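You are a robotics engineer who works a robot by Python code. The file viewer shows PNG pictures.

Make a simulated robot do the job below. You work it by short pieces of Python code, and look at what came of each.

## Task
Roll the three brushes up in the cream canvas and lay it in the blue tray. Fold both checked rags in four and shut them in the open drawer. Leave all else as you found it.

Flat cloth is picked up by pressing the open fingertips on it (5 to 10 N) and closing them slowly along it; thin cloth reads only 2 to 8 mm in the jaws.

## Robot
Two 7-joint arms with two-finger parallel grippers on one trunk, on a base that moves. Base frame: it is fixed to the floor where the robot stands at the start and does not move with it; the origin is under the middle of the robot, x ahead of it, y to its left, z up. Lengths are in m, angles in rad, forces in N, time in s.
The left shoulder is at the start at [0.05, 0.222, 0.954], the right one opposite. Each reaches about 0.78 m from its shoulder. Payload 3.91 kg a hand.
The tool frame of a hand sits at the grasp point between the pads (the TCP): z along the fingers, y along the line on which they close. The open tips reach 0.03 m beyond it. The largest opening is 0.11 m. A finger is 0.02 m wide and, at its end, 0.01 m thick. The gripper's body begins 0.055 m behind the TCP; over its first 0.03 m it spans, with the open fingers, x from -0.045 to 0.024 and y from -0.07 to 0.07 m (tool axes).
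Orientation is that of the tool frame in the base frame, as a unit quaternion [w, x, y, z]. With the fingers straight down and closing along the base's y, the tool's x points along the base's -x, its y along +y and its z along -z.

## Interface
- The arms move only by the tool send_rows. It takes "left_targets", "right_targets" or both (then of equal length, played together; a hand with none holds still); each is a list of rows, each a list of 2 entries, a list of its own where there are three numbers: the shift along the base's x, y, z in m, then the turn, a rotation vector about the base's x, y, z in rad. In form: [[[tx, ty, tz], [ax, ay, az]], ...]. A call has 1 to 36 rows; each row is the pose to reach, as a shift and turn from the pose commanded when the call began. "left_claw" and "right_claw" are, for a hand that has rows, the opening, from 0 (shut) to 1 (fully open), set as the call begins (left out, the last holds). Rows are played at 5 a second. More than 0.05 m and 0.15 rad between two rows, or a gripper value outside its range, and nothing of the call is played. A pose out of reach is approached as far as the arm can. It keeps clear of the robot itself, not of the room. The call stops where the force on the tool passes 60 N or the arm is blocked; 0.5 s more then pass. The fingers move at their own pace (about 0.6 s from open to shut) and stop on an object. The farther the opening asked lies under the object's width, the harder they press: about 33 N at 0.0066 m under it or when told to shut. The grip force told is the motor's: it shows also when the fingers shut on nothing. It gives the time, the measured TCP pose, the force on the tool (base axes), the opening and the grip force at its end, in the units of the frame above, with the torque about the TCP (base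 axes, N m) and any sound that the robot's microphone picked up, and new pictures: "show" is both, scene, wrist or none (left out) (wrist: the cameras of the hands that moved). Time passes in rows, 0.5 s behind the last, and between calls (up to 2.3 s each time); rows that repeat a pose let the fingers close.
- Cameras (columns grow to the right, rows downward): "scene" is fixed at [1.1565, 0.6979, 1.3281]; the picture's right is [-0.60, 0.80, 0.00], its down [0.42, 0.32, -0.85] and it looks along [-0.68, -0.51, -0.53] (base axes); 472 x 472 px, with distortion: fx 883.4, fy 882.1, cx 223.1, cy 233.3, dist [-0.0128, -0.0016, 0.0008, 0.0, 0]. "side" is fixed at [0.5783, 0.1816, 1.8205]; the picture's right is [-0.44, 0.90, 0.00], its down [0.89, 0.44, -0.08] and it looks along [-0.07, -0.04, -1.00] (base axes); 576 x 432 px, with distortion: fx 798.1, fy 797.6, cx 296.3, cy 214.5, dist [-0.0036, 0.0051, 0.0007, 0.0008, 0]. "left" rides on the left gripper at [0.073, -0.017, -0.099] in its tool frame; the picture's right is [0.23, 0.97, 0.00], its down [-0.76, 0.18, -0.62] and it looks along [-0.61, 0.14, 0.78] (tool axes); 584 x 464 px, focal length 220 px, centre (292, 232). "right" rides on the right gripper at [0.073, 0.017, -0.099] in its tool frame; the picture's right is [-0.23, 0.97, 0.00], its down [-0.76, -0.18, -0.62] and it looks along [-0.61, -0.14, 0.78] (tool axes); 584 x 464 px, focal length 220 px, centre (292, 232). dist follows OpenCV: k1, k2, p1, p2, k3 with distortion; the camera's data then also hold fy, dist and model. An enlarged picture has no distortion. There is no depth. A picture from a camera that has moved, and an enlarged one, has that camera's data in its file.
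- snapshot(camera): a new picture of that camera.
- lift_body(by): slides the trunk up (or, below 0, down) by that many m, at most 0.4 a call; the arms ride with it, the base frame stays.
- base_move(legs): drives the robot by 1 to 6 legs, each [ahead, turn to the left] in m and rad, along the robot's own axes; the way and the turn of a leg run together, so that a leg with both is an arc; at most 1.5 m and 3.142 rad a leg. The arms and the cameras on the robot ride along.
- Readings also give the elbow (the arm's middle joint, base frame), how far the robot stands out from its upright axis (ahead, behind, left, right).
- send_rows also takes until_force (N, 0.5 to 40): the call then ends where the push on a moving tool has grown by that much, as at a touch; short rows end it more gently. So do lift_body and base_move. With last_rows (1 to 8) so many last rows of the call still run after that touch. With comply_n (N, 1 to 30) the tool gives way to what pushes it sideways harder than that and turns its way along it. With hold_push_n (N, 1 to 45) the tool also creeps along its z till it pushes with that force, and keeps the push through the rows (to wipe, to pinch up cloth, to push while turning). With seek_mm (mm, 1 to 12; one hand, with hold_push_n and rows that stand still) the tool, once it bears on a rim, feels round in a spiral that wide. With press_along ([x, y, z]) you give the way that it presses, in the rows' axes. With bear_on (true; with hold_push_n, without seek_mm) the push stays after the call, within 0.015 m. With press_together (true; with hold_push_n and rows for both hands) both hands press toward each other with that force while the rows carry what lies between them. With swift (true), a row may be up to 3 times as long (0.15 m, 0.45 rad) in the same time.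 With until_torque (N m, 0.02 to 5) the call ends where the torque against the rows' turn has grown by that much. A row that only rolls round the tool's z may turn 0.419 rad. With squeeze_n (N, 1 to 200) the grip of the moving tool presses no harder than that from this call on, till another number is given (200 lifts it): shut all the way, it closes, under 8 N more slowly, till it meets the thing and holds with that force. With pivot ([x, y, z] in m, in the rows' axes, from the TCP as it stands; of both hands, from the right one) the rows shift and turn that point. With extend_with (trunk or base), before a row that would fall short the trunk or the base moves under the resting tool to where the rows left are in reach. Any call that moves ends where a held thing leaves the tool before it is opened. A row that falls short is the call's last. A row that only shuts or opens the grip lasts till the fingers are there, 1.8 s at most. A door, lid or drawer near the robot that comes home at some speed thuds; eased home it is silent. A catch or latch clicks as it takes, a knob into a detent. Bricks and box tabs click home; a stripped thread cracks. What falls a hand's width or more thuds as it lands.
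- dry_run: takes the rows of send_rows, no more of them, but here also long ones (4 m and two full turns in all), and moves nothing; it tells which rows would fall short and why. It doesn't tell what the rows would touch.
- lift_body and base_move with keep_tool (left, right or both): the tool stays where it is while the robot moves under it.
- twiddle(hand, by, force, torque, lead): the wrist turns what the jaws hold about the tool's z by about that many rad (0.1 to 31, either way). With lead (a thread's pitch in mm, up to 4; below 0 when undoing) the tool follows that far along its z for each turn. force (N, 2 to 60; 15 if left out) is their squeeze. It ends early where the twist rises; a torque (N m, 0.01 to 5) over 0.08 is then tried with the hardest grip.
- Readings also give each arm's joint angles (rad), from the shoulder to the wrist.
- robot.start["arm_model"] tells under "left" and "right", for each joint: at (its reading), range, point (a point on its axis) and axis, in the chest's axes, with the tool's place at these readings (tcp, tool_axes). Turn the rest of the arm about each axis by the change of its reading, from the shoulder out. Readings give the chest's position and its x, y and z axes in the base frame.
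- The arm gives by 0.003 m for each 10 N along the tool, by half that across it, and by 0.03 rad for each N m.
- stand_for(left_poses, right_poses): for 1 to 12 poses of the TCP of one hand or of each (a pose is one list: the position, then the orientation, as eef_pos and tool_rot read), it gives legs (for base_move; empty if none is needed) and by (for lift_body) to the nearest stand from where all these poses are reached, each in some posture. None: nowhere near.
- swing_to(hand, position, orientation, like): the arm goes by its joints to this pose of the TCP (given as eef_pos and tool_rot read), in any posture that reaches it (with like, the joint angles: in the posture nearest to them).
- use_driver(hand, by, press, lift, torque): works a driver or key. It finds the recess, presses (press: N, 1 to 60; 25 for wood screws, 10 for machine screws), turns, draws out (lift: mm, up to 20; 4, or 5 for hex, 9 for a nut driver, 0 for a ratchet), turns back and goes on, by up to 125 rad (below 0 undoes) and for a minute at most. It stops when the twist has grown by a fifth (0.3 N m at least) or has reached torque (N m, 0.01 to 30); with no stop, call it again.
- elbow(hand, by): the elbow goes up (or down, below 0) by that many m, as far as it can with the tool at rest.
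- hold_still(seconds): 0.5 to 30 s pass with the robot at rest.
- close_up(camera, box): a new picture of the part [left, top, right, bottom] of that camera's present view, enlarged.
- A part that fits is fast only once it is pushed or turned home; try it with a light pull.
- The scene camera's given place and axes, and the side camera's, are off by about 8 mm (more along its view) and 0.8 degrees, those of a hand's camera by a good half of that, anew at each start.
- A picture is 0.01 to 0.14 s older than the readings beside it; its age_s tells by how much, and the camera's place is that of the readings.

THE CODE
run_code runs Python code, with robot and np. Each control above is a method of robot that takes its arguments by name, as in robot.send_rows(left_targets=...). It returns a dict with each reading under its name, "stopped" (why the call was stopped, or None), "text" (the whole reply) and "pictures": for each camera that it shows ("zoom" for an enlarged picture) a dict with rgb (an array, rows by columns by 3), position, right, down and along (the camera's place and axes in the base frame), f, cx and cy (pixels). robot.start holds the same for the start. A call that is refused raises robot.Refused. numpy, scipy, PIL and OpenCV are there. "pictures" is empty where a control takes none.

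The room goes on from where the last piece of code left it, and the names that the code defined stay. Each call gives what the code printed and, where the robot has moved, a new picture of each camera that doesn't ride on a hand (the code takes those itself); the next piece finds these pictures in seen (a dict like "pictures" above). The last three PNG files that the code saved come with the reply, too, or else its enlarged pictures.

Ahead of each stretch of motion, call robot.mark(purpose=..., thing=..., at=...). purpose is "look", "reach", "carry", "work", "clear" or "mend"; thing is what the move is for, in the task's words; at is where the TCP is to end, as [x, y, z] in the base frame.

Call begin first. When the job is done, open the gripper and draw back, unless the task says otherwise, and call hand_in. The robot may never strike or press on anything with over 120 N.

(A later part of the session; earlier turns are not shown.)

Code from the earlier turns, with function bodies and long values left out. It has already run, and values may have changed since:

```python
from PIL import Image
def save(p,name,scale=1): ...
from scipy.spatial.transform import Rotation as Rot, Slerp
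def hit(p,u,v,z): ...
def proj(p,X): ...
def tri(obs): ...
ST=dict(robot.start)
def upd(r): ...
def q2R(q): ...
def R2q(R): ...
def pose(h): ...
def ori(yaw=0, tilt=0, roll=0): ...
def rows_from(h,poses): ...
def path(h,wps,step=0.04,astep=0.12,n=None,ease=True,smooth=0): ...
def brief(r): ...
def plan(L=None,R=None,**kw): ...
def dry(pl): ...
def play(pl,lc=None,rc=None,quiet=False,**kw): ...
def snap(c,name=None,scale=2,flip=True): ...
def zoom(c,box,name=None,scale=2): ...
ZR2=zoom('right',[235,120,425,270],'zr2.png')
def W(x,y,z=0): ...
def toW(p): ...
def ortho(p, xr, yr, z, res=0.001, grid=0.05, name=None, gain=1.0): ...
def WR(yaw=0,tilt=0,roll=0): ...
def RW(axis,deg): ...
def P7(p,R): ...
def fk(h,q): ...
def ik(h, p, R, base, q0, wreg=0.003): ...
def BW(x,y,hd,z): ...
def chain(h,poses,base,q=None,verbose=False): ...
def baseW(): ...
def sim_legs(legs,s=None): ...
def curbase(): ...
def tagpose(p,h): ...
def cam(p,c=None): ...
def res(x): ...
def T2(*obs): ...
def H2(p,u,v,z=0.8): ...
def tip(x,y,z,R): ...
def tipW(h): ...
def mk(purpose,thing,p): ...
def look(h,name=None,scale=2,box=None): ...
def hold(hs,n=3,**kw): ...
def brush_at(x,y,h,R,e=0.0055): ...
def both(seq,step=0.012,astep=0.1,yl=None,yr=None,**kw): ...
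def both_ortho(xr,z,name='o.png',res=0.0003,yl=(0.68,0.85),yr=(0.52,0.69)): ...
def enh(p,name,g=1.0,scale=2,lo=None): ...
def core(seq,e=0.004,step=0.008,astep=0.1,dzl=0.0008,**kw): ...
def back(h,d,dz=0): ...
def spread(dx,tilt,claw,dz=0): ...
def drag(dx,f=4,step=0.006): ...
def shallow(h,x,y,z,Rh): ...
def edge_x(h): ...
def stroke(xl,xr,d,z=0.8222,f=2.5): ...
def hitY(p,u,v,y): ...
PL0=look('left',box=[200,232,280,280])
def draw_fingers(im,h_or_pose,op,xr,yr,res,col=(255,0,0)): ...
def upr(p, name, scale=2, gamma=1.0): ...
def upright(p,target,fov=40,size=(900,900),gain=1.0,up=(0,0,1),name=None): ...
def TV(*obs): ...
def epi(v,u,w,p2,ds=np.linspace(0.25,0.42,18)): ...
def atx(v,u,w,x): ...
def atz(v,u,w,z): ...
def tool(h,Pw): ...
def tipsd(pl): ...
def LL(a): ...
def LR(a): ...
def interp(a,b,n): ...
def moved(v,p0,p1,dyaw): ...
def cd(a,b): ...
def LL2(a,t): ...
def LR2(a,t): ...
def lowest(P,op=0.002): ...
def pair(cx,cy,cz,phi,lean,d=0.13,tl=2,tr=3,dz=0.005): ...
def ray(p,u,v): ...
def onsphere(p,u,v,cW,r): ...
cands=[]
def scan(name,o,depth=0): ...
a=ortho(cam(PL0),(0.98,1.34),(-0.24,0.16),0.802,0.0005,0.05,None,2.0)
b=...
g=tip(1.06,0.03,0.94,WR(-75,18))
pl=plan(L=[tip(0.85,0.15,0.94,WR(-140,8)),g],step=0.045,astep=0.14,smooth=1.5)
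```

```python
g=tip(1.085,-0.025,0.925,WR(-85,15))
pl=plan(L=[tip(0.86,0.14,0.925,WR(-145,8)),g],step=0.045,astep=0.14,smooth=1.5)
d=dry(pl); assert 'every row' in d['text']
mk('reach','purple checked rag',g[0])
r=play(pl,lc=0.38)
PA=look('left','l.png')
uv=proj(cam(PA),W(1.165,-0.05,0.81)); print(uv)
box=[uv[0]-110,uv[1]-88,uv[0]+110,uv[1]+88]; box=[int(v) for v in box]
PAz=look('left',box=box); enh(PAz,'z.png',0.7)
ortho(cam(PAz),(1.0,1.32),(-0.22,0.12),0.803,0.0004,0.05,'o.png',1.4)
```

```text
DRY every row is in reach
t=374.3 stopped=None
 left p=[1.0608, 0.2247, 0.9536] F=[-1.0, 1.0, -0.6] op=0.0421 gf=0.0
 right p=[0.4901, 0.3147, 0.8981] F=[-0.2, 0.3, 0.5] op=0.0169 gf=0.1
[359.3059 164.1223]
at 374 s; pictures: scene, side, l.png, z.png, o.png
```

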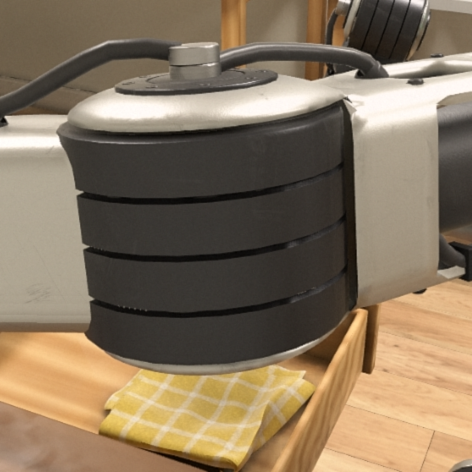

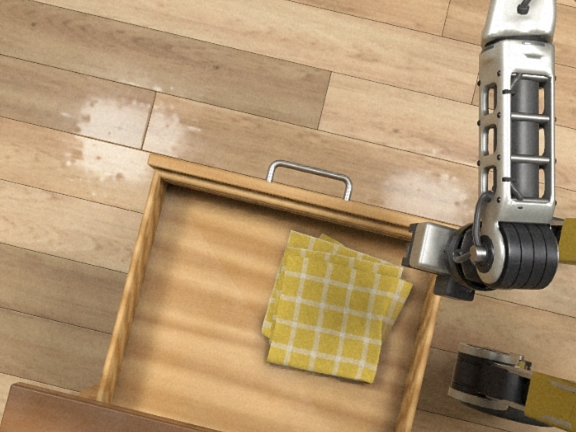

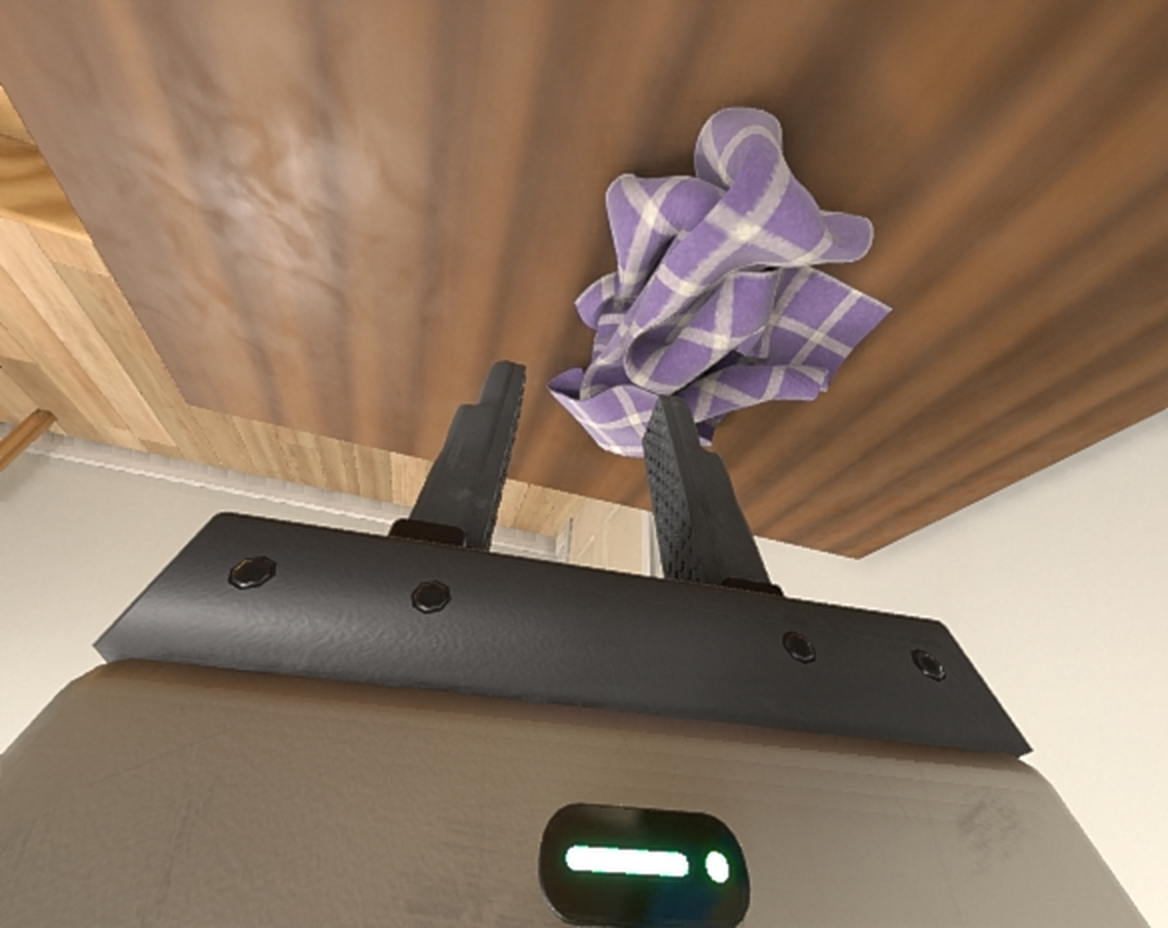

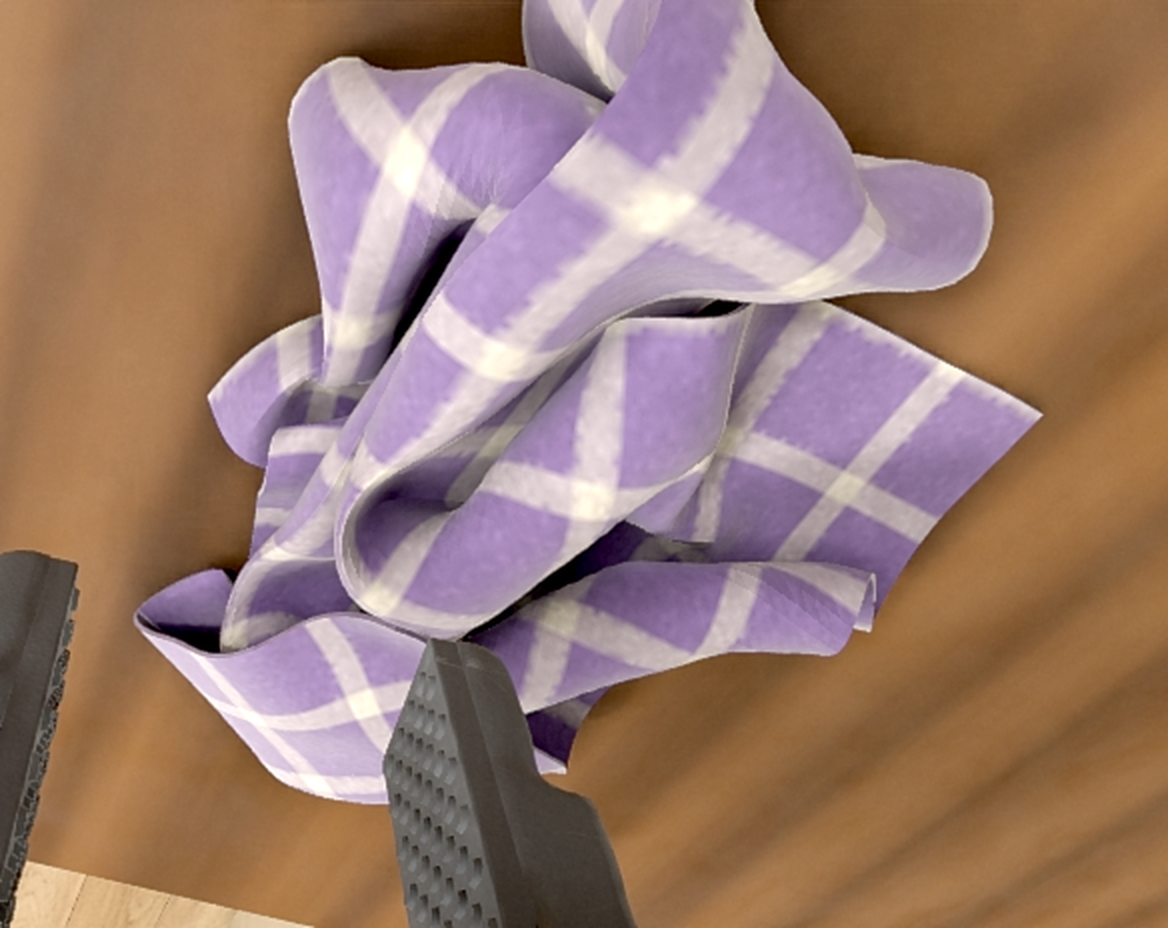

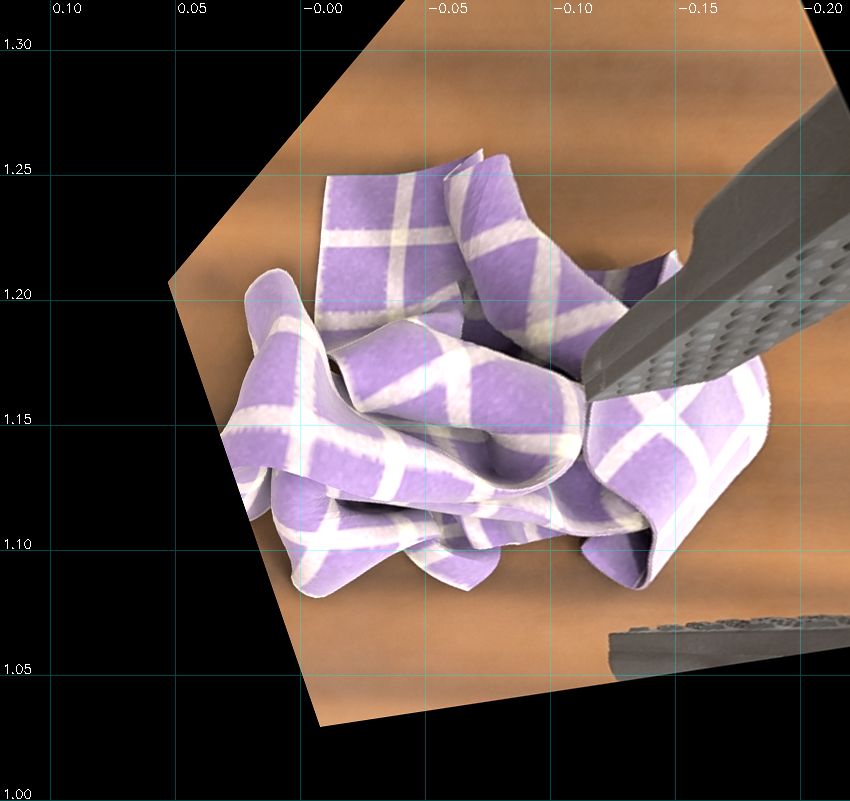

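```python
Rc=WR(-90,18)
b=BW(0.577,0.435,-90,1.153)
print(chain('left',[pose('left'),tip(1.227,-0.01,0.86,Rc),tip(1.227,-0.027,0.803,Rc)],b,verbose=True)[0])
mk('reach','purple checked rag',tip(1.227,-0.027,0.803,Rc)[0])
r=upd(robot.base_move(legs=[[0.09,0]],keep_tool='left')); brief(r); print(baseW())
wp=[tip(1.18,-0.012,0.905,WR(-88,17)),tip(1.227,-0.010,0.858,Rc)]
pl=plan(L=wp,step=0.035,smooth=1)
d=dry(pl); assert 'every row' in d['text']
r=play(pl,lc=0.037/0.11)
PB=look('left','l.png')
PBz=look('left',box=[225,95,385,222]); enh(PBz,'z.png',0.7)
xr,yr=(1.16,1.30),(-0.10,0.04)
im=ortho(cam(PBz),xr,yr,0.802,0.00018,0.01,None,1.3); draw_fingers(im,tip(1.227,-0.027,0.803,Rc),0.037,xr,yr,0.00018); Image.fromarray(im).save('o.png')
print(tipW('left'),ST['left_joint angles'])
```

```text
[ 1.88  1.4  -1.98  1.52  1.57 -1.21  0.21] 0 elbow [1.0896 0.3181 1.1659]
[ 1.57  1.33 -1.93  0.9   1.97 -1.01 -0.54] 0 elbow [1.0842 0.2972 1.1457]
[ 1.33  1.17 -1.88  0.67  2.16 -0.92 -0.68] 0 elbow [1.0663 0.2575 1.1157]
[0, 0, 0]
t=376.6 stopped=None
 left p=[1.0618, 0.2281, 0.954] F=[0.3, 0.5, 0.3] op=0.0421 gf=0.2
 right p=[0.5113, 0.2282, 0.8978] F=[-0.9, 0.9, 0.9] op=0.0169 gf=0.0
(np.float64(0.5758499572437737), np.float64(0.4363544966450374), np.float64(-1.5651474735072686))
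DRY every row is in reach
t=378.4 stopped=None
 left p=[1.1964, 0.2737, 0.8869] F=[0.1, 1.7, -1.1] op=0.0371 gf=0.1
 right p=[0.5111, 0.2288, 0.898] F=[-1.0, 1.1, 0.7] op=0.0169 gf=0.0
[ 1.2273 -0.0096  0.8584] [1.562, 1.309, -1.944, 0.869, 1.995, -1.005, -0.555]
at 378 s; pictures: scene, side, l.png, z.png, o.png
```

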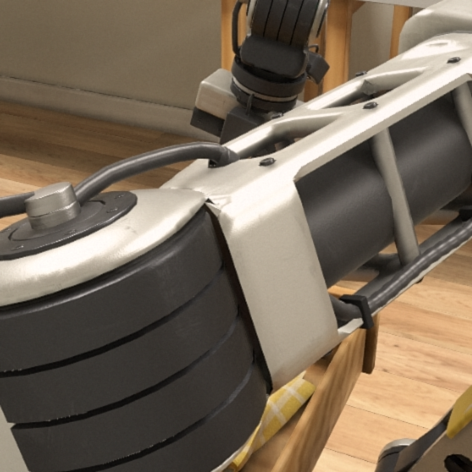

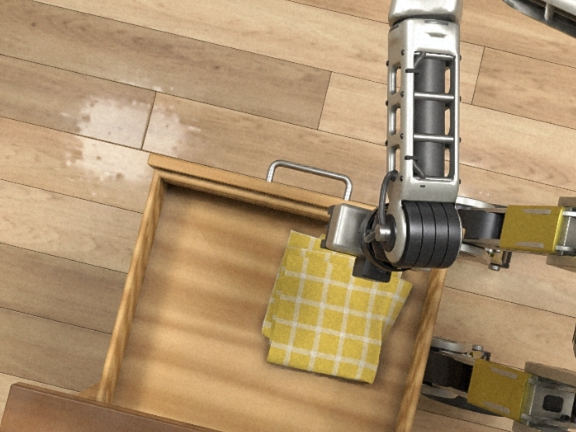

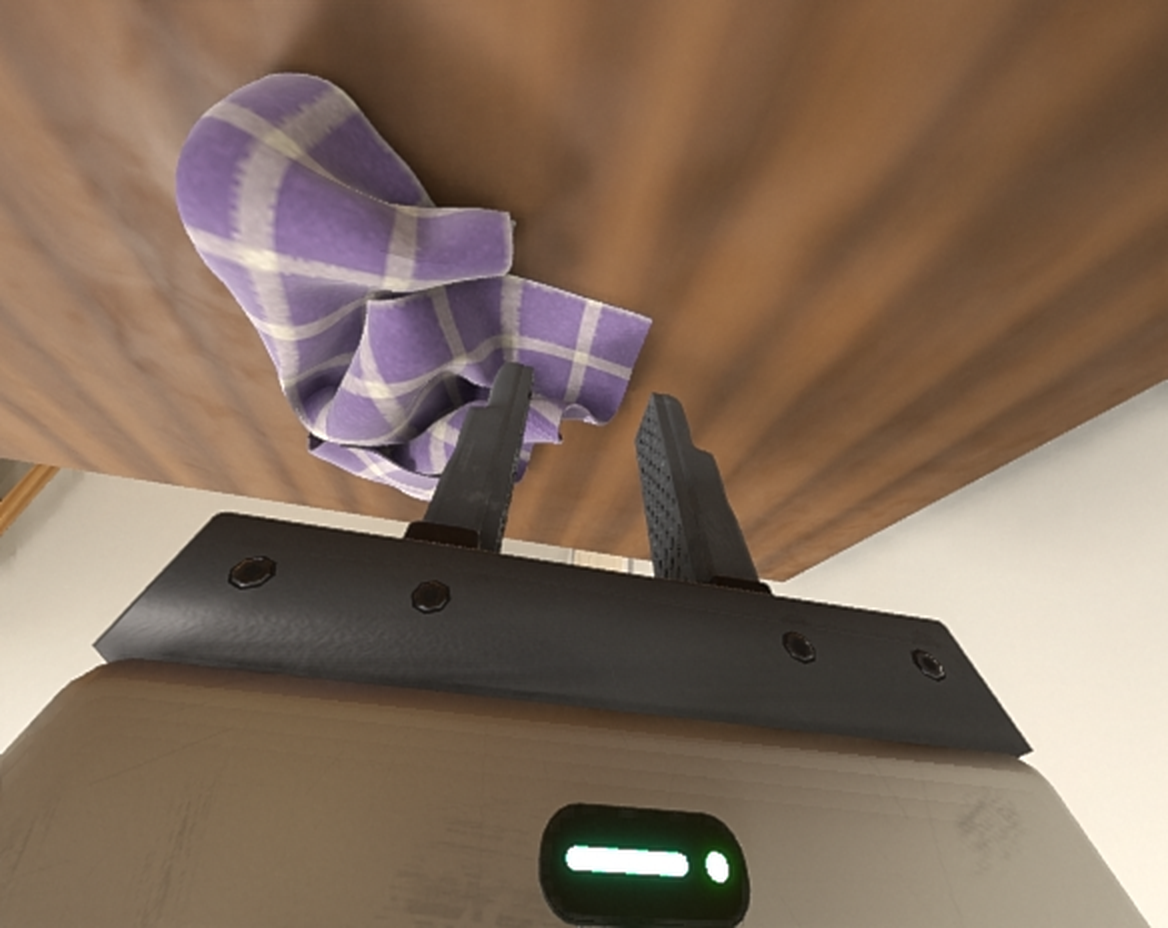

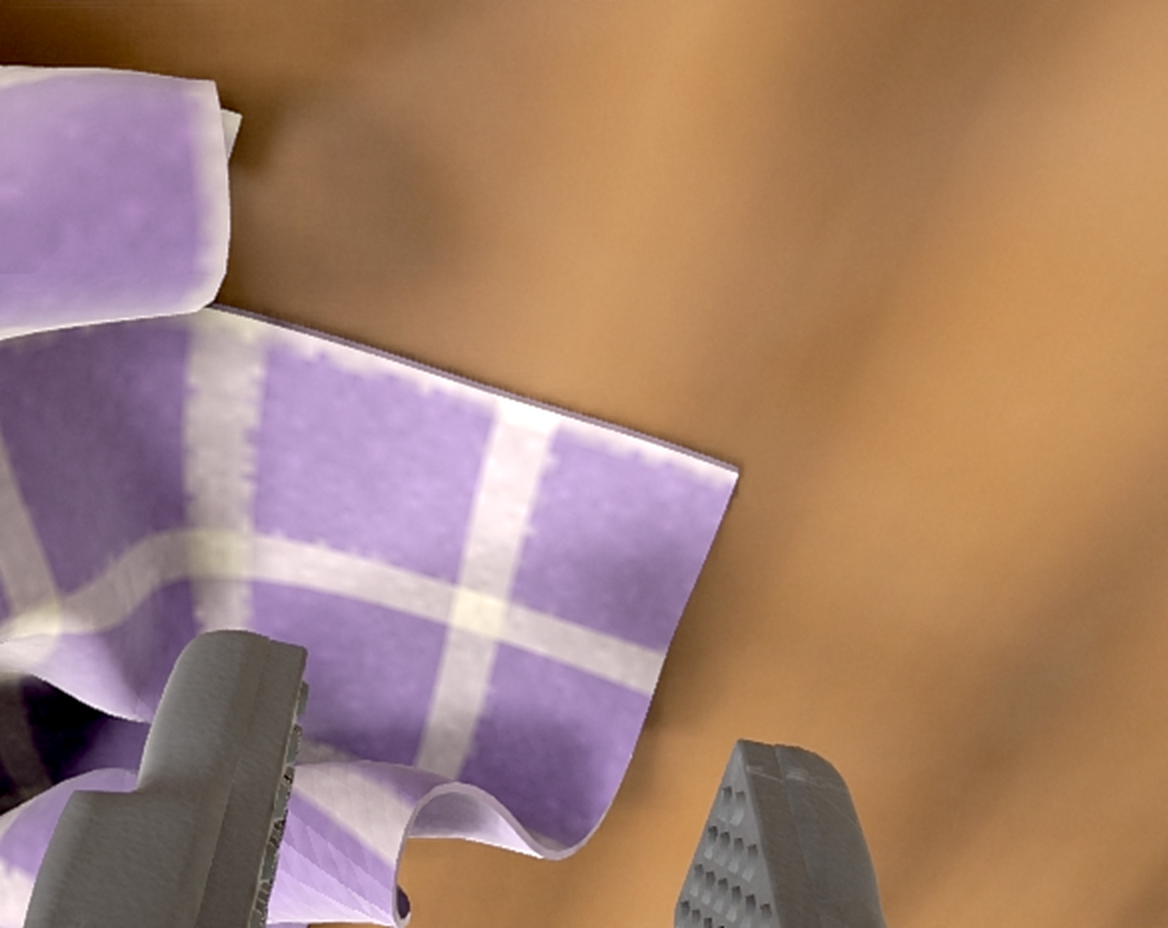

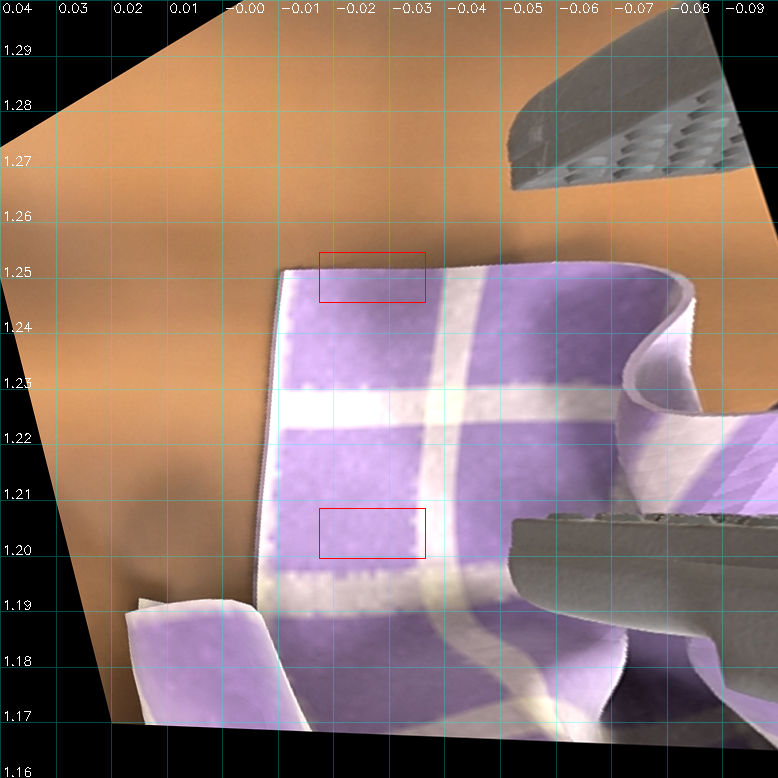

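```python
t=tip(1.227,-0.0265,0.8035,Rc)
pl=plan(L=[t],step=0.018)
mk('reach','purple checked rag',t[0])
r=play(pl); print(tipW('left'))
r=hold(['left'],3,hold_push_n=7); print(tipW('left'))
r=hold(['left'],7,lc=0,hold_push_n=7,squeeze_n=25); print(tipW('left'))
PBz=look('left',box=[225,110,385,237]); enh(PBz,'z.png',0.7)
```

```text
t=379.7 stopped=None
 left p=[1.1996, 0.2574, 0.8332] F=[-0.4, 2.0, 2.5] op=0.0371 gf=0.0
 right p=[0.511, 0.2289, 0.8981] F=[-0.2, 1.2, 0.6] op=0.0169 gf=0.0
[ 1.2267 -0.0263  0.8047]
t=380.5 stopped=None
 left p=[1.1997, 0.2574, 0.833] F=[-1.1, 3.0, 5.8] op=0.0371 gf=0.3
 right p=[0.5107, 0.229, 0.8981] F=[-0.2, 1.2, 0.6] op=0.0169 gf=0.0
[ 1.2269 -0.0263  0.8045]
t=383.3 stopped=None
 left p=[1.1996, 0.256, 0.8331] F=[-0.5, 1.7, 5.5] op=0.0023 gf=32.7
 right p=[0.5107, 0.2289, 0.8981] F=[-0.3, 1.2, 0.6] op=0.0169 gf=0.0
[ 1.2265 -0.0277  0.8046]
at 383 s; pictures: scene, side, z.png
```

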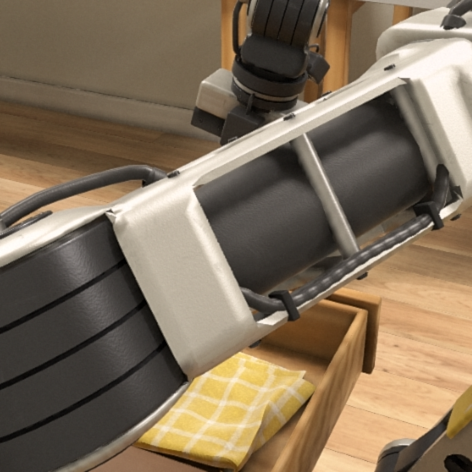

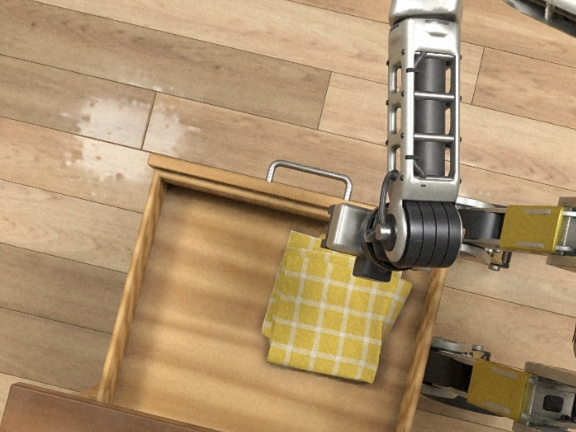

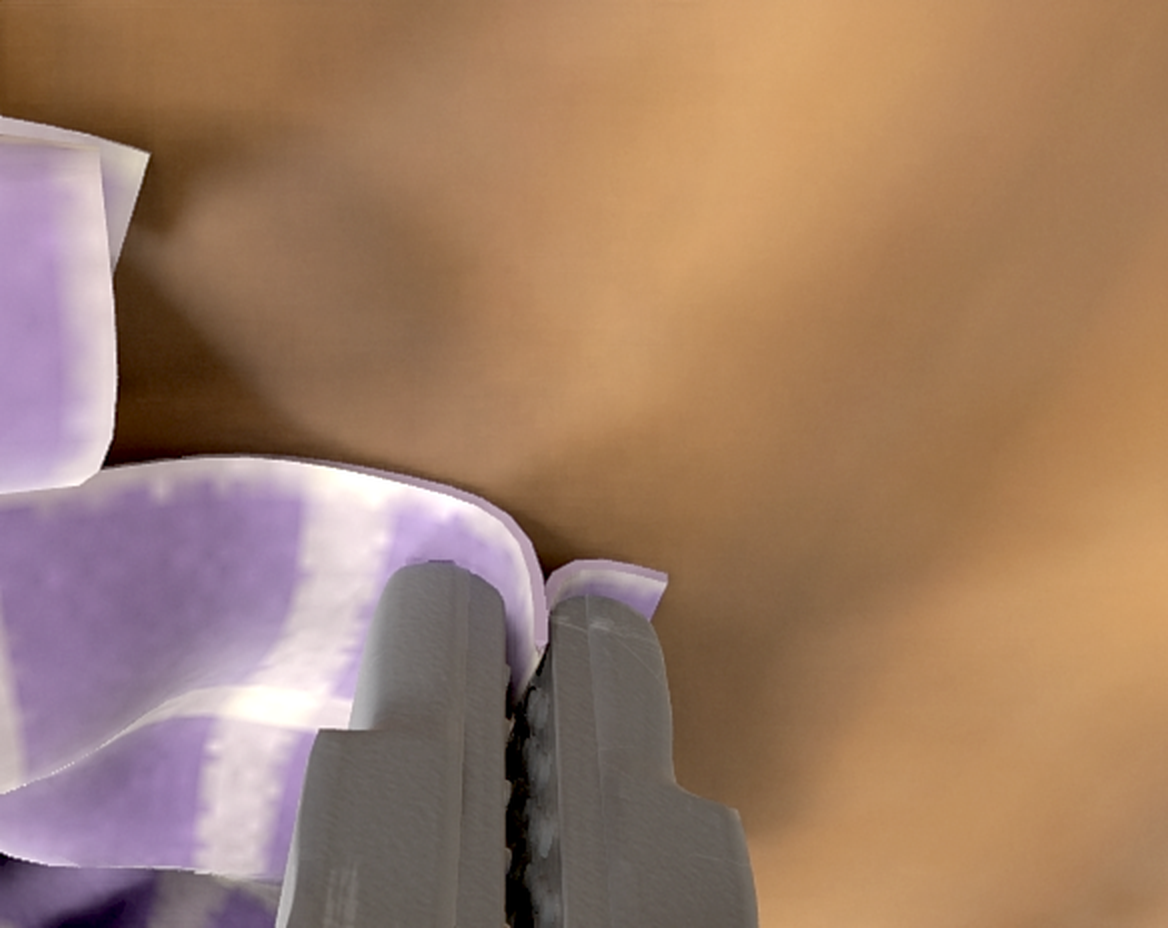

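```python
def RBp(a,l,z,R):
    x,y,hd=baseW(); c,s=np.cos(hd),np.sin(hd)
    return tip(x+a*c-l*s,y+a*s+l*c,z,Rot.from_rotvec([0,0,hd])*R)
def relB(p):
    x,y,hd=baseW(); c,s=np.cos(hd),np.sin(hd); dx,dy=p[0]-x,p[1]-y
    return np.round([dx*c+dy*s,-dx*s+dy*c,p[2]],4)
print(relB(tipW('left')),relB(tipW('right')))
Lw=[tip(1.20,-0.01,0.92,WR(-95,14)),tip(1.12,0.0,1.08,WR(-130,5)),RBp(0.45,0.36,1.22,WR(-100,-30)),RBp(0.48,0.10,1.28,WR(-138,-100))]
Rw=[RBp(0.335,-0.04,0.90,WR(80,10)),RBp(0.33,-0.06,0.94,WR(60,25)),RBp(0.33,-0.07,0.97,WR(40,48)),RBp(0.34,-0.05,0.99,WR(25,68))]
pl=plan(L=Lw,R=Rw,step=0.045,astep=0.135,smooth=1.5)
print(len(pl['left']),dry(pl)['text'][:400])
print(chain('left',pl['left'][::3]+[pl['left'][-1]],curbase(),verbose=True)[0])
print(chain('right',pl['right'][::4]+[pl['right'][-1]],curbase(),verbose=True)[0])
sc=seen['scene']; print(proj(sc,W(0.61,-0.04,0.97)),proj(sc,W(0.68,-0.04,0.83)))
```

```text
[0.4681 0.6481 0.8046] [ 0.3346 -0.0274  0.869 ]
DRY right hand would fall short: row 16, 17, 18, 19, 20, 21, 22, 23, 24, 25, 26, 27, 28 (row 16: joint 4 at its end (1 is at the shoulder); short by 0.004 m and 0.052 rad; the last pose is in reach with the trunk moved by -0.3 m; with extend_with the robot looks for a place from which the rows are in reach)
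28 right hand would fall short: row 16, 17, 18, 19, 20, 21, 22, 23, 24, 25, 26, 27, 28 (row 16: joint 4 at its end (1 is at the shoulder); short by 0.004 m and 0.052 rad; the last pose is in reach with the trunk moved by -0.3 m; with extend_with the robot looks for a place from which the rows are in reach)
[ 1.48  1.2  -2.    0.74  2.13 -0.95 -0.63] 0 elbow [1.0695 0.2675 1.1336]
[ 1.85  1.34 -1.93  1.04  1.77 -1.34 -0.53] 0 elbow [1.0834 0.3049 1.1706]
[ 2.07  1.26 -1.88  1.1   1.7  -1.7  -0.75] 0 elbow [1.0761 0.2926 1.1999]
[ 2.19  1.15 -1.87  1.23  1.64 -1.9  -0.89] 0 elbow [1.0621 0.274  1.2298]
[ 2.38  0.98 -2.04  1.38  1.68 -1.95 -1.01] 0 elbow [1.0366 0.2598 1.2766]
[ 2.51  0.77 -2.16  1.46  1.73 -1.95 -1.2 ] 0 elbow [0.9943 0.2493 1.3287]
[ 2.55  0.6  -2.13  1.64  1.63 -1.93 -1.16] 0 elbow [0.9526 0.2392 1.3594]
[ 2.56  0.38 -2.12  1.79  1.47 -1.92 -1.03] 0 elbow [0.8926 0.2258 1.3841]
[ 2.56  0.12 -2.15  1.84  1.29 -1.95 -0.97] 0 elbow [0.8176 0.2174 1.3963]
[ 2.58 -0.1  -2.21  1.83  1.14 -1.95 -0.97] 0 elbow [0.7539 0.2211 1.3957]
[ 2.58 -0.1  -2.21  1.83  1.14 -1.95 -0.97] 0 elbow [0.7537 0.2212 1.3958]
[0, 0, 0, 0, 0, 0, 0, 0, 0, 0, 0]
[ 1.33  0.43 -1.6   2.18  1.09 -1.57  0.2 ] 0 elbow [0.2495 0.115  1.0862]
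[ 1.32  0.55 -1.46  2.15  1.33 -1.51  0.17] 0 elbow [0.216  0.1296 1.0886]
[ 1.29  0.69 -1.37  2.28  1.3  -1.43  0.34] 0 elbow [0.18   0.1522 1.0897]
[ 1.24  0.82 -1.3   2.43  1.19 -1.35  0.55] 0 elbow [0.1497 0.1785 1.0877]
[ 1.22  0.88 -1.28  2.45  1.1  -1.25  0.67] 40 elbow [0.1362 0.1927 1.0877]
[ 1.18  0.9  -1.29  2.45  0.93 -1.16  0.83] 81 elbow [0.1329 0.1982 1.0826]
[ 1.09  0.68 -1.41  2.45  0.36 -1.38  1.17] 102 elbow [0.1828 0.1679 1.0431]
[ 0.83  0.51 -1.64  2.45 -0.49 -1.65  1.32] 97 elbow [0.2266 0.1884 0.9695]
[0, 0, 0, 0, 40, 81, 102, 97]
[ 75.8251 114.9242] [ 50.5267 268.6147]
at 383 s; pictures: scene, side
```

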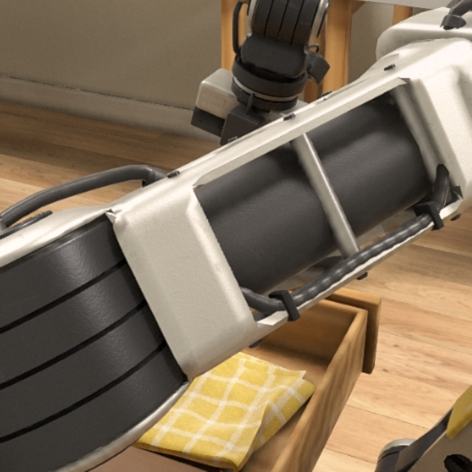

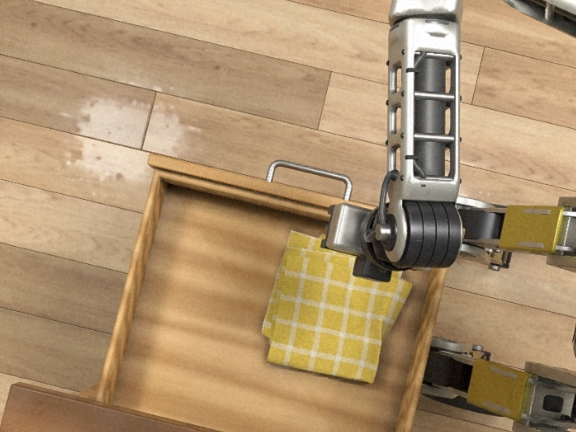

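```python
Lw=[tip(1.20,-0.01,0.92,WR(-95,14)),tip(1.12,-0.01,1.08,WR(-130,7)),RBp(0.48,0.36,1.22,WR(-100,-28)),RBp(0.51,0.09,1.28,WR(-138,-100))]
Rw=[RBp(0.36,-0.05,0.90,WR(80,10)),RBp(0.39,-0.08,0.93,WR(65,25)),RBp(0.42,-0.10,0.96,WR(48,46)),RBp(0.435,-0.085,0.98,WR(35,64))]
pl=plan(L=Lw,R=Rw,step=0.045,astep=0.135,smooth=1.5)
d=dry(pl); assert 'every row' in d['text']
mk('work','purple checked rag',Lw[-1][0])
r=play(pl,rc=0.04/0.11)
R1p=look('right'); L1p=look('left','l.png')
g=tipW('left'); print(g,tipW('right'))
v1=upright(R1p,(g[0]-0.02,g[1],1.04),fov=100,size=(800,1000),gain=1.6,name='v.png')
zsc=zoom('scene',[0,0,300,400]); save(zsc,'zs.png',2)
```

```text
DRY every row is in reach
t=389.4 stopped=None
 left p=[0.643, 0.0959, 1.2714] F=[-1.5, 1.7, -2.4] op=0.0023 gf=32.6
 right p=[0.4608, 0.1286, 0.9933] F=[1.6, 1.3, 2.8] op=0.04 gf=0.1
[ 0.6681 -0.0719  1.2769] [0.4935 0.0005 0.9802]
at 391 s; pictures: scene, side, l.png, v.png, zs.png
```

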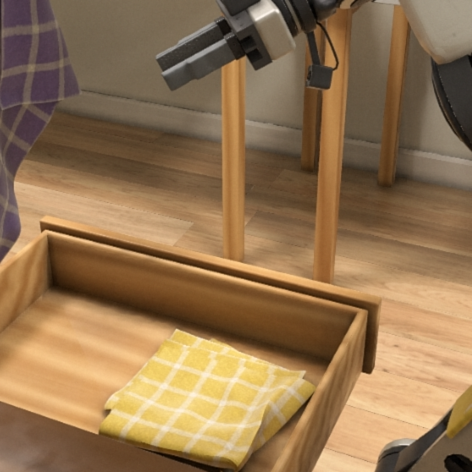

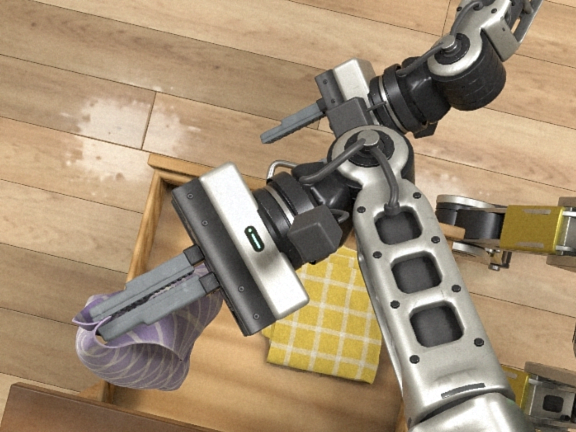

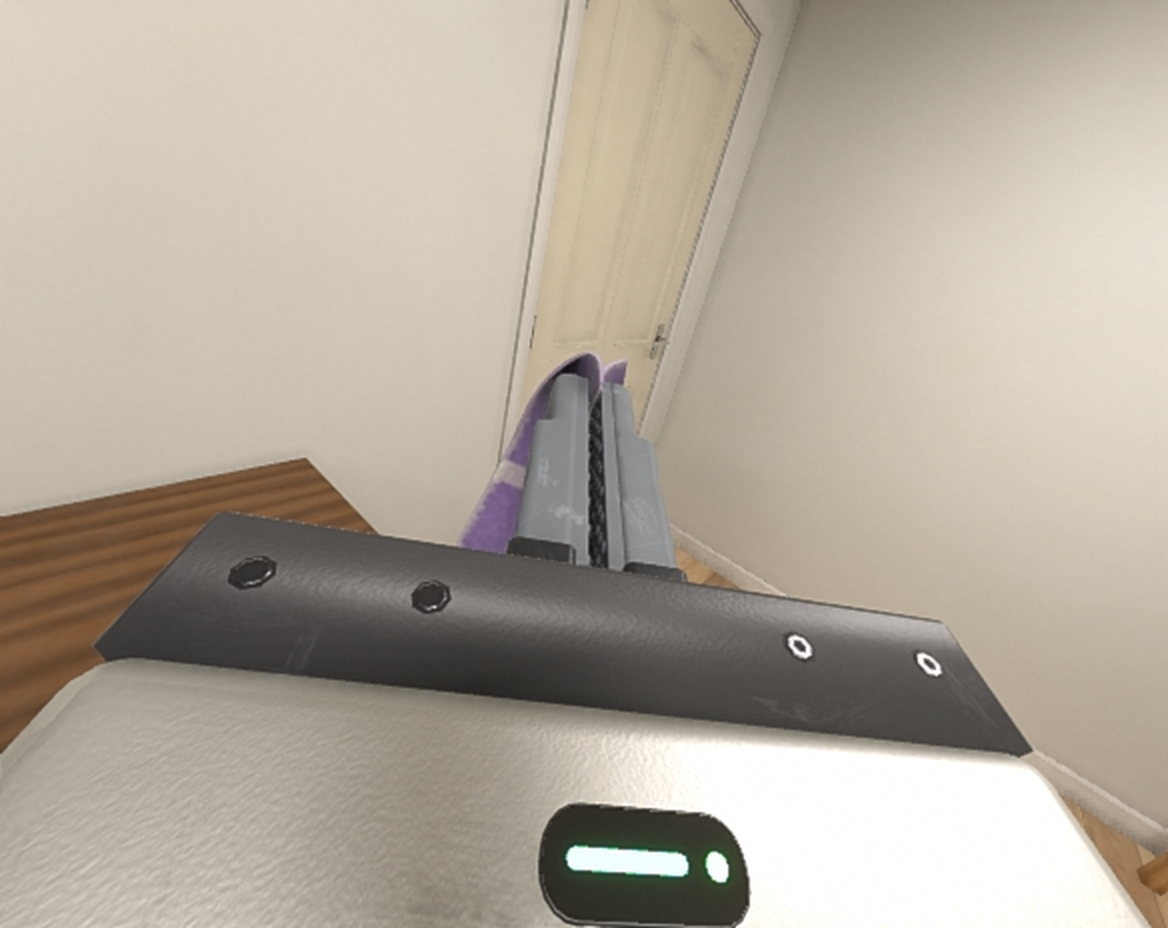

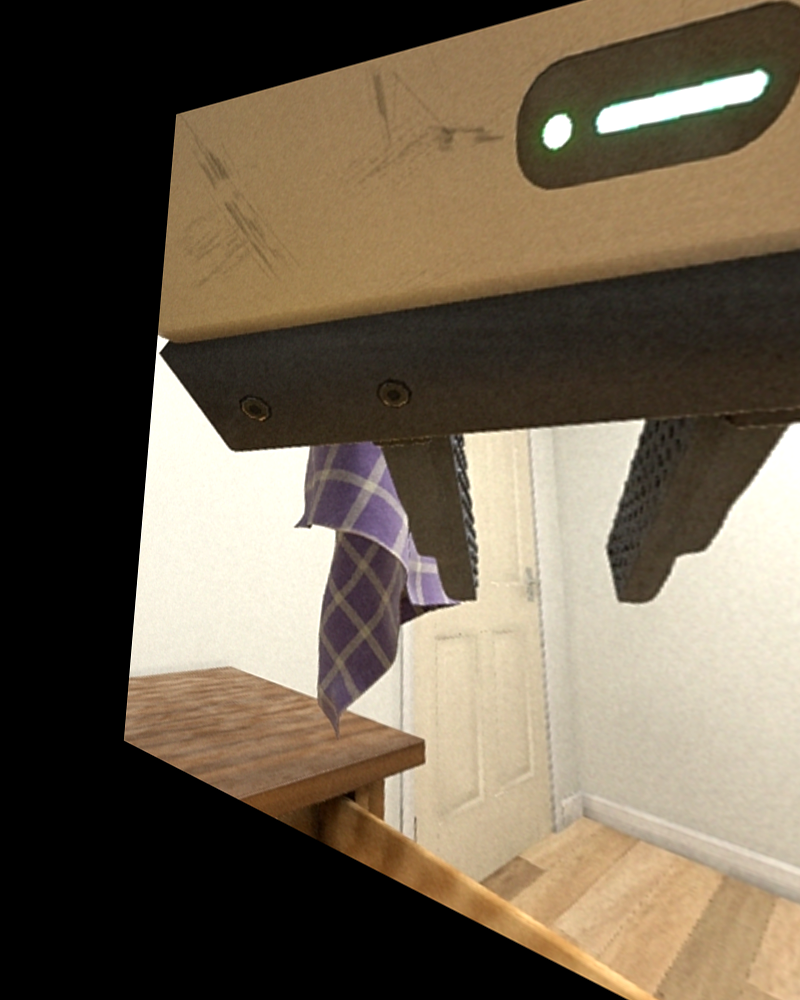

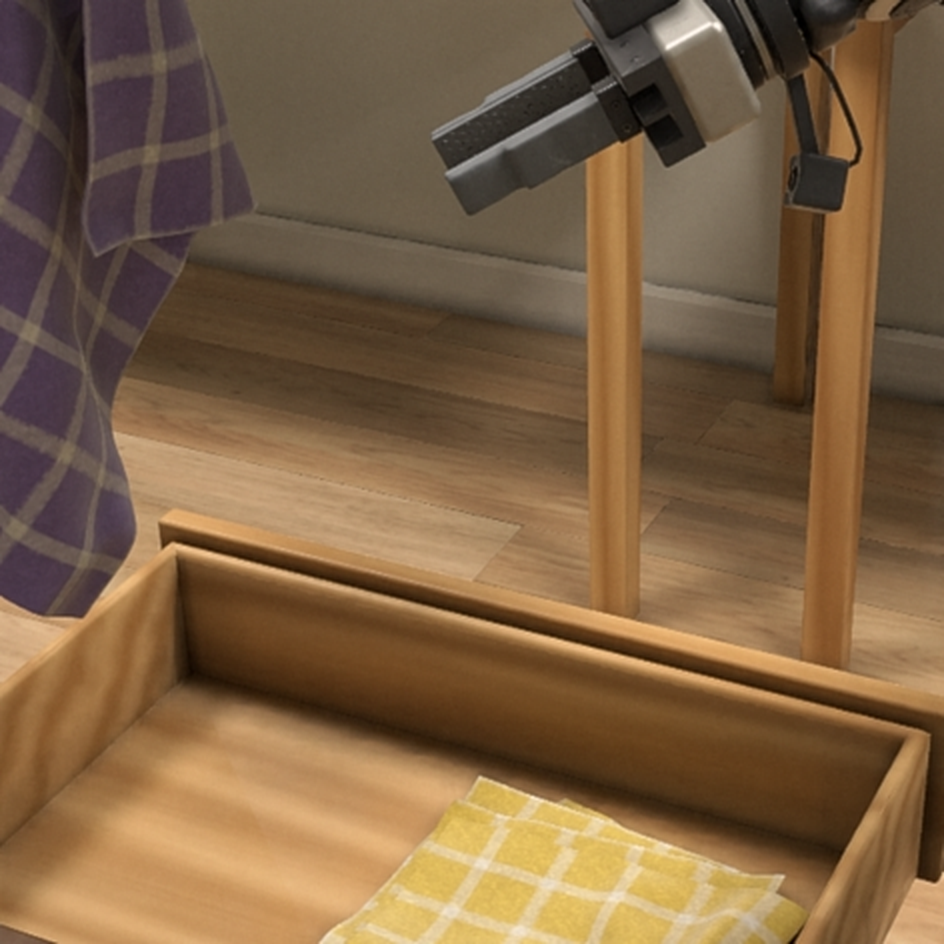

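```python
uv=proj(cam(R1p),W(0.66,-0.08,0.96)); print(uv)
b=[int(uv[0]-80),int(uv[1]-70),int(uv[0]+80),int(uv[1]+58)]
R1z=look('right',box=b)
v1=upright(R1z,(0.66,-0.08,0.96),fov=36,size=(1000,900),gain=1.9,name='v.png')
zs=zoom('side',[50,240,250,400]); save(zs,'zs.png',2)
zsc=zoom('scene',[0,0,140,140]); enh(zsc,'zc.png',0.7)
```

```text
[372.4371 154.1978]
at 395 s; pictures: v.png, zs.png, zc.png
```

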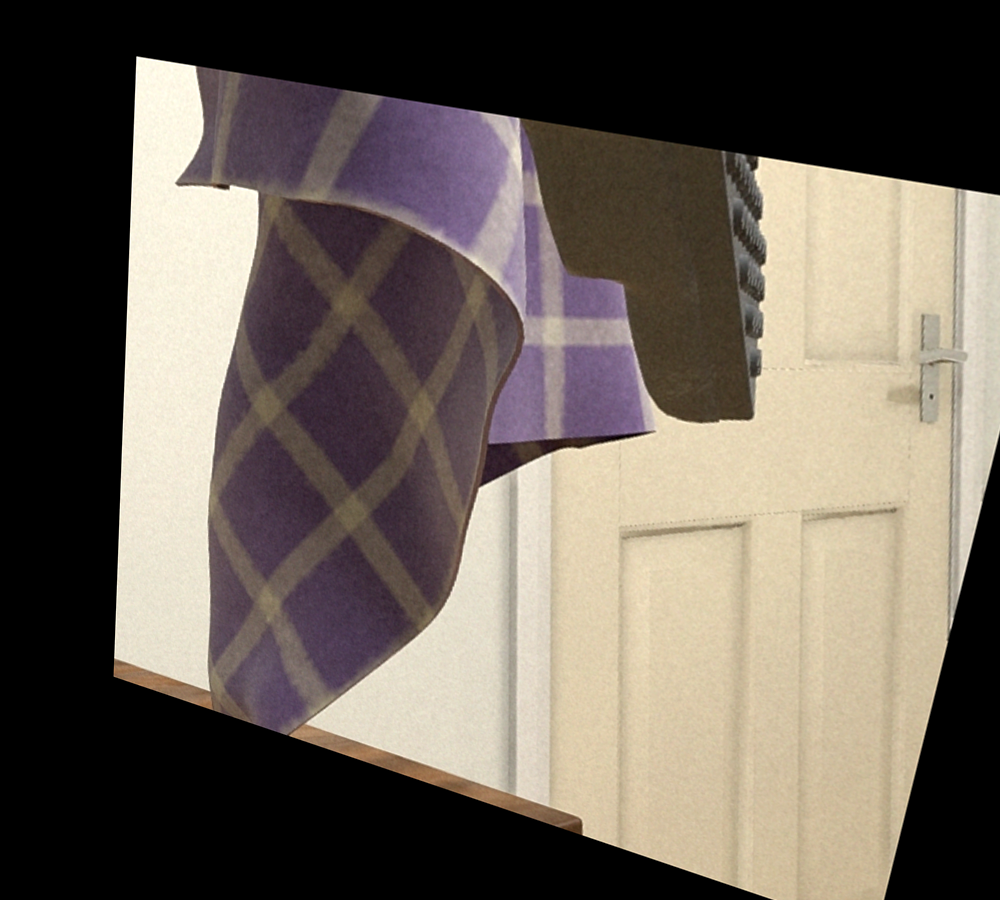

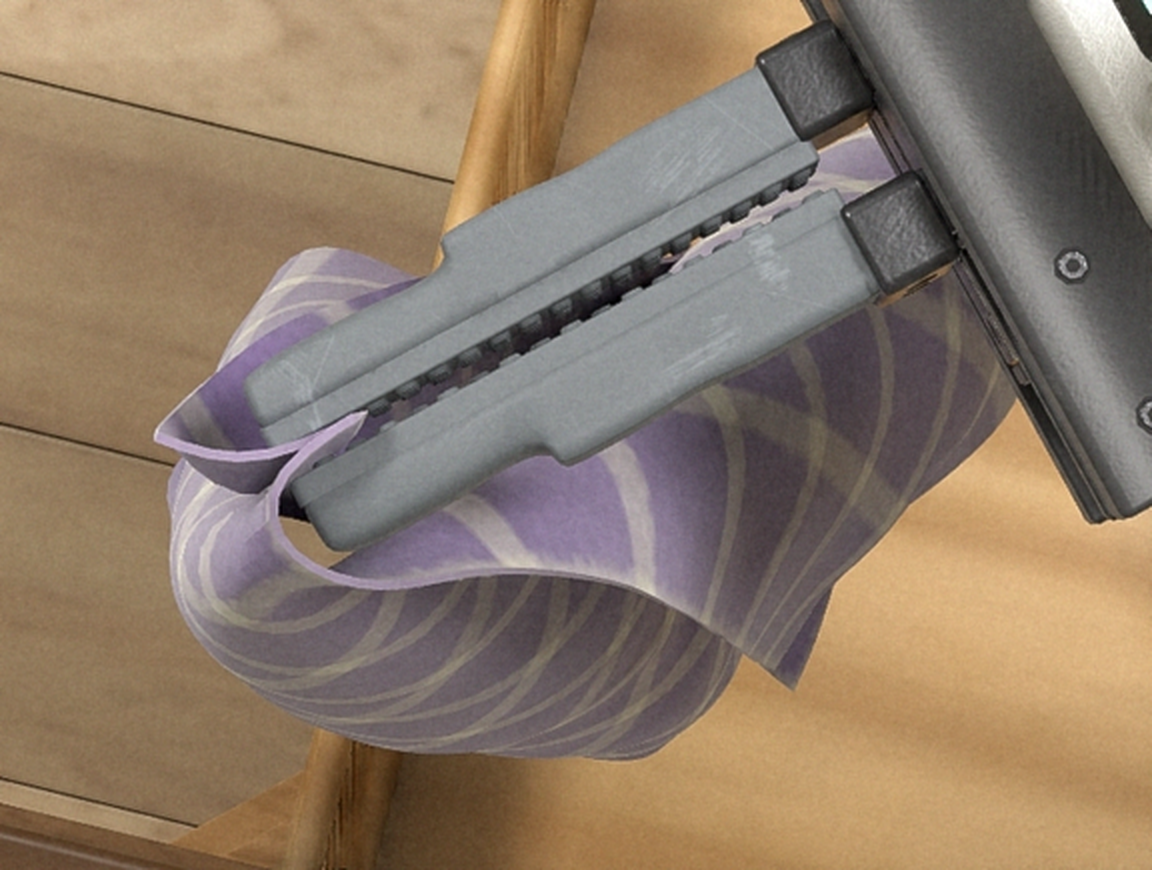

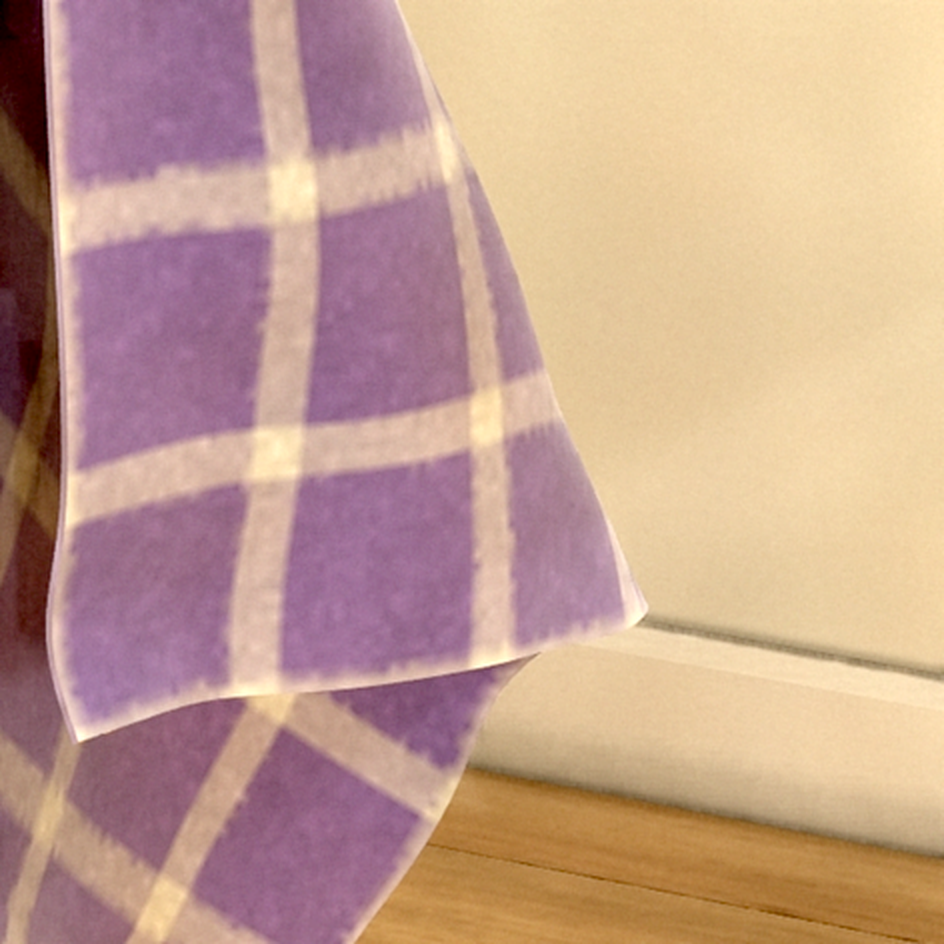

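```python
def sph(v,u,w,cW,r):
    o=np.array(v['position']); d=ray(v,u,w); c=W(*cW); b=(c-o)@d; q=b*b-((c-o)@(c-o)-r*r)
    return toW(o+d*(b-np.sqrt(max(q,0)))),toW(o+d*(b+np.sqrt(max(q,0))))
print('E1 corner',TV((v1,176,184),(zs,795/2,688/2),(zsc,78/2,742/2)))
print('E1 corner',TV((v1,176,184),(zsc,78/2,742/2)),TV((v1,176,184),(zs,795/2,688/2)))
o=np.array(v1['position']); print('cam',toW(o))
for nm,(u,w) in dict(tipc=(655,432),st=(550,330),left=(490,445)).items():
    d=ray(v1,u,w)
    print(nm,[ (np.round(toW(o+d*t),3).tolist(),np.round(proj(zs,o+d*t)*2).tolist()) for t in (0.28,0.31,0.34,0.37)])
print('grip',tipW('left'),proj(zs,W(*tipW('left')))*2)
print('f',v1['f'])
```

```text
E1 corner (array([ 0.7158, -0.032 ,  1.0207]), array([14.3,  6.1,  4.6,  8.3,  4.2, -5.4]))
E1 corner (array([ 0.72  , -0.0303,  1.0218]), array([-1. ,  2.5, -0.4, -2.4])) (array([ 0.7147, -0.0314,  1.0219]), array([14.1,  0.1,  6.7,  5.9]))
cam [0.4201 0.1271 0.9733]
tipc [([0.61, -0.078, 0.965], [741.0, 90.0]), ([0.631, -0.1, 0.964], [609.0, 165.0]), ([0.651, -0.122, 0.964], [476.0, 241.0]), ([0.671, -0.144, 0.963], [343.0, 316.0])]
st [([0.625, -0.063, 0.986], [783.0, 180.0]), ([0.647, -0.084, 0.987], [651.0, 268.0]), ([0.669, -0.104, 0.988], [519.0, 356.0]), ([0.691, -0.124, 0.99], [385.0, 445.0])]
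left [([0.633, -0.054, 0.963], [834.0, 232.0]), ([0.656, -0.074, 0.961], [711.0, 322.0]), ([0.679, -0.093, 0.96], [588.0, 413.0]), ([0.702, -0.112, 0.959], [465.0, 503.0])]
grip [ 0.6681 -0.0719  1.2769] [316.0498 486.9108]
f 1384.9575917288641
at 395 s; pictures: none, as the robot has not moved
```

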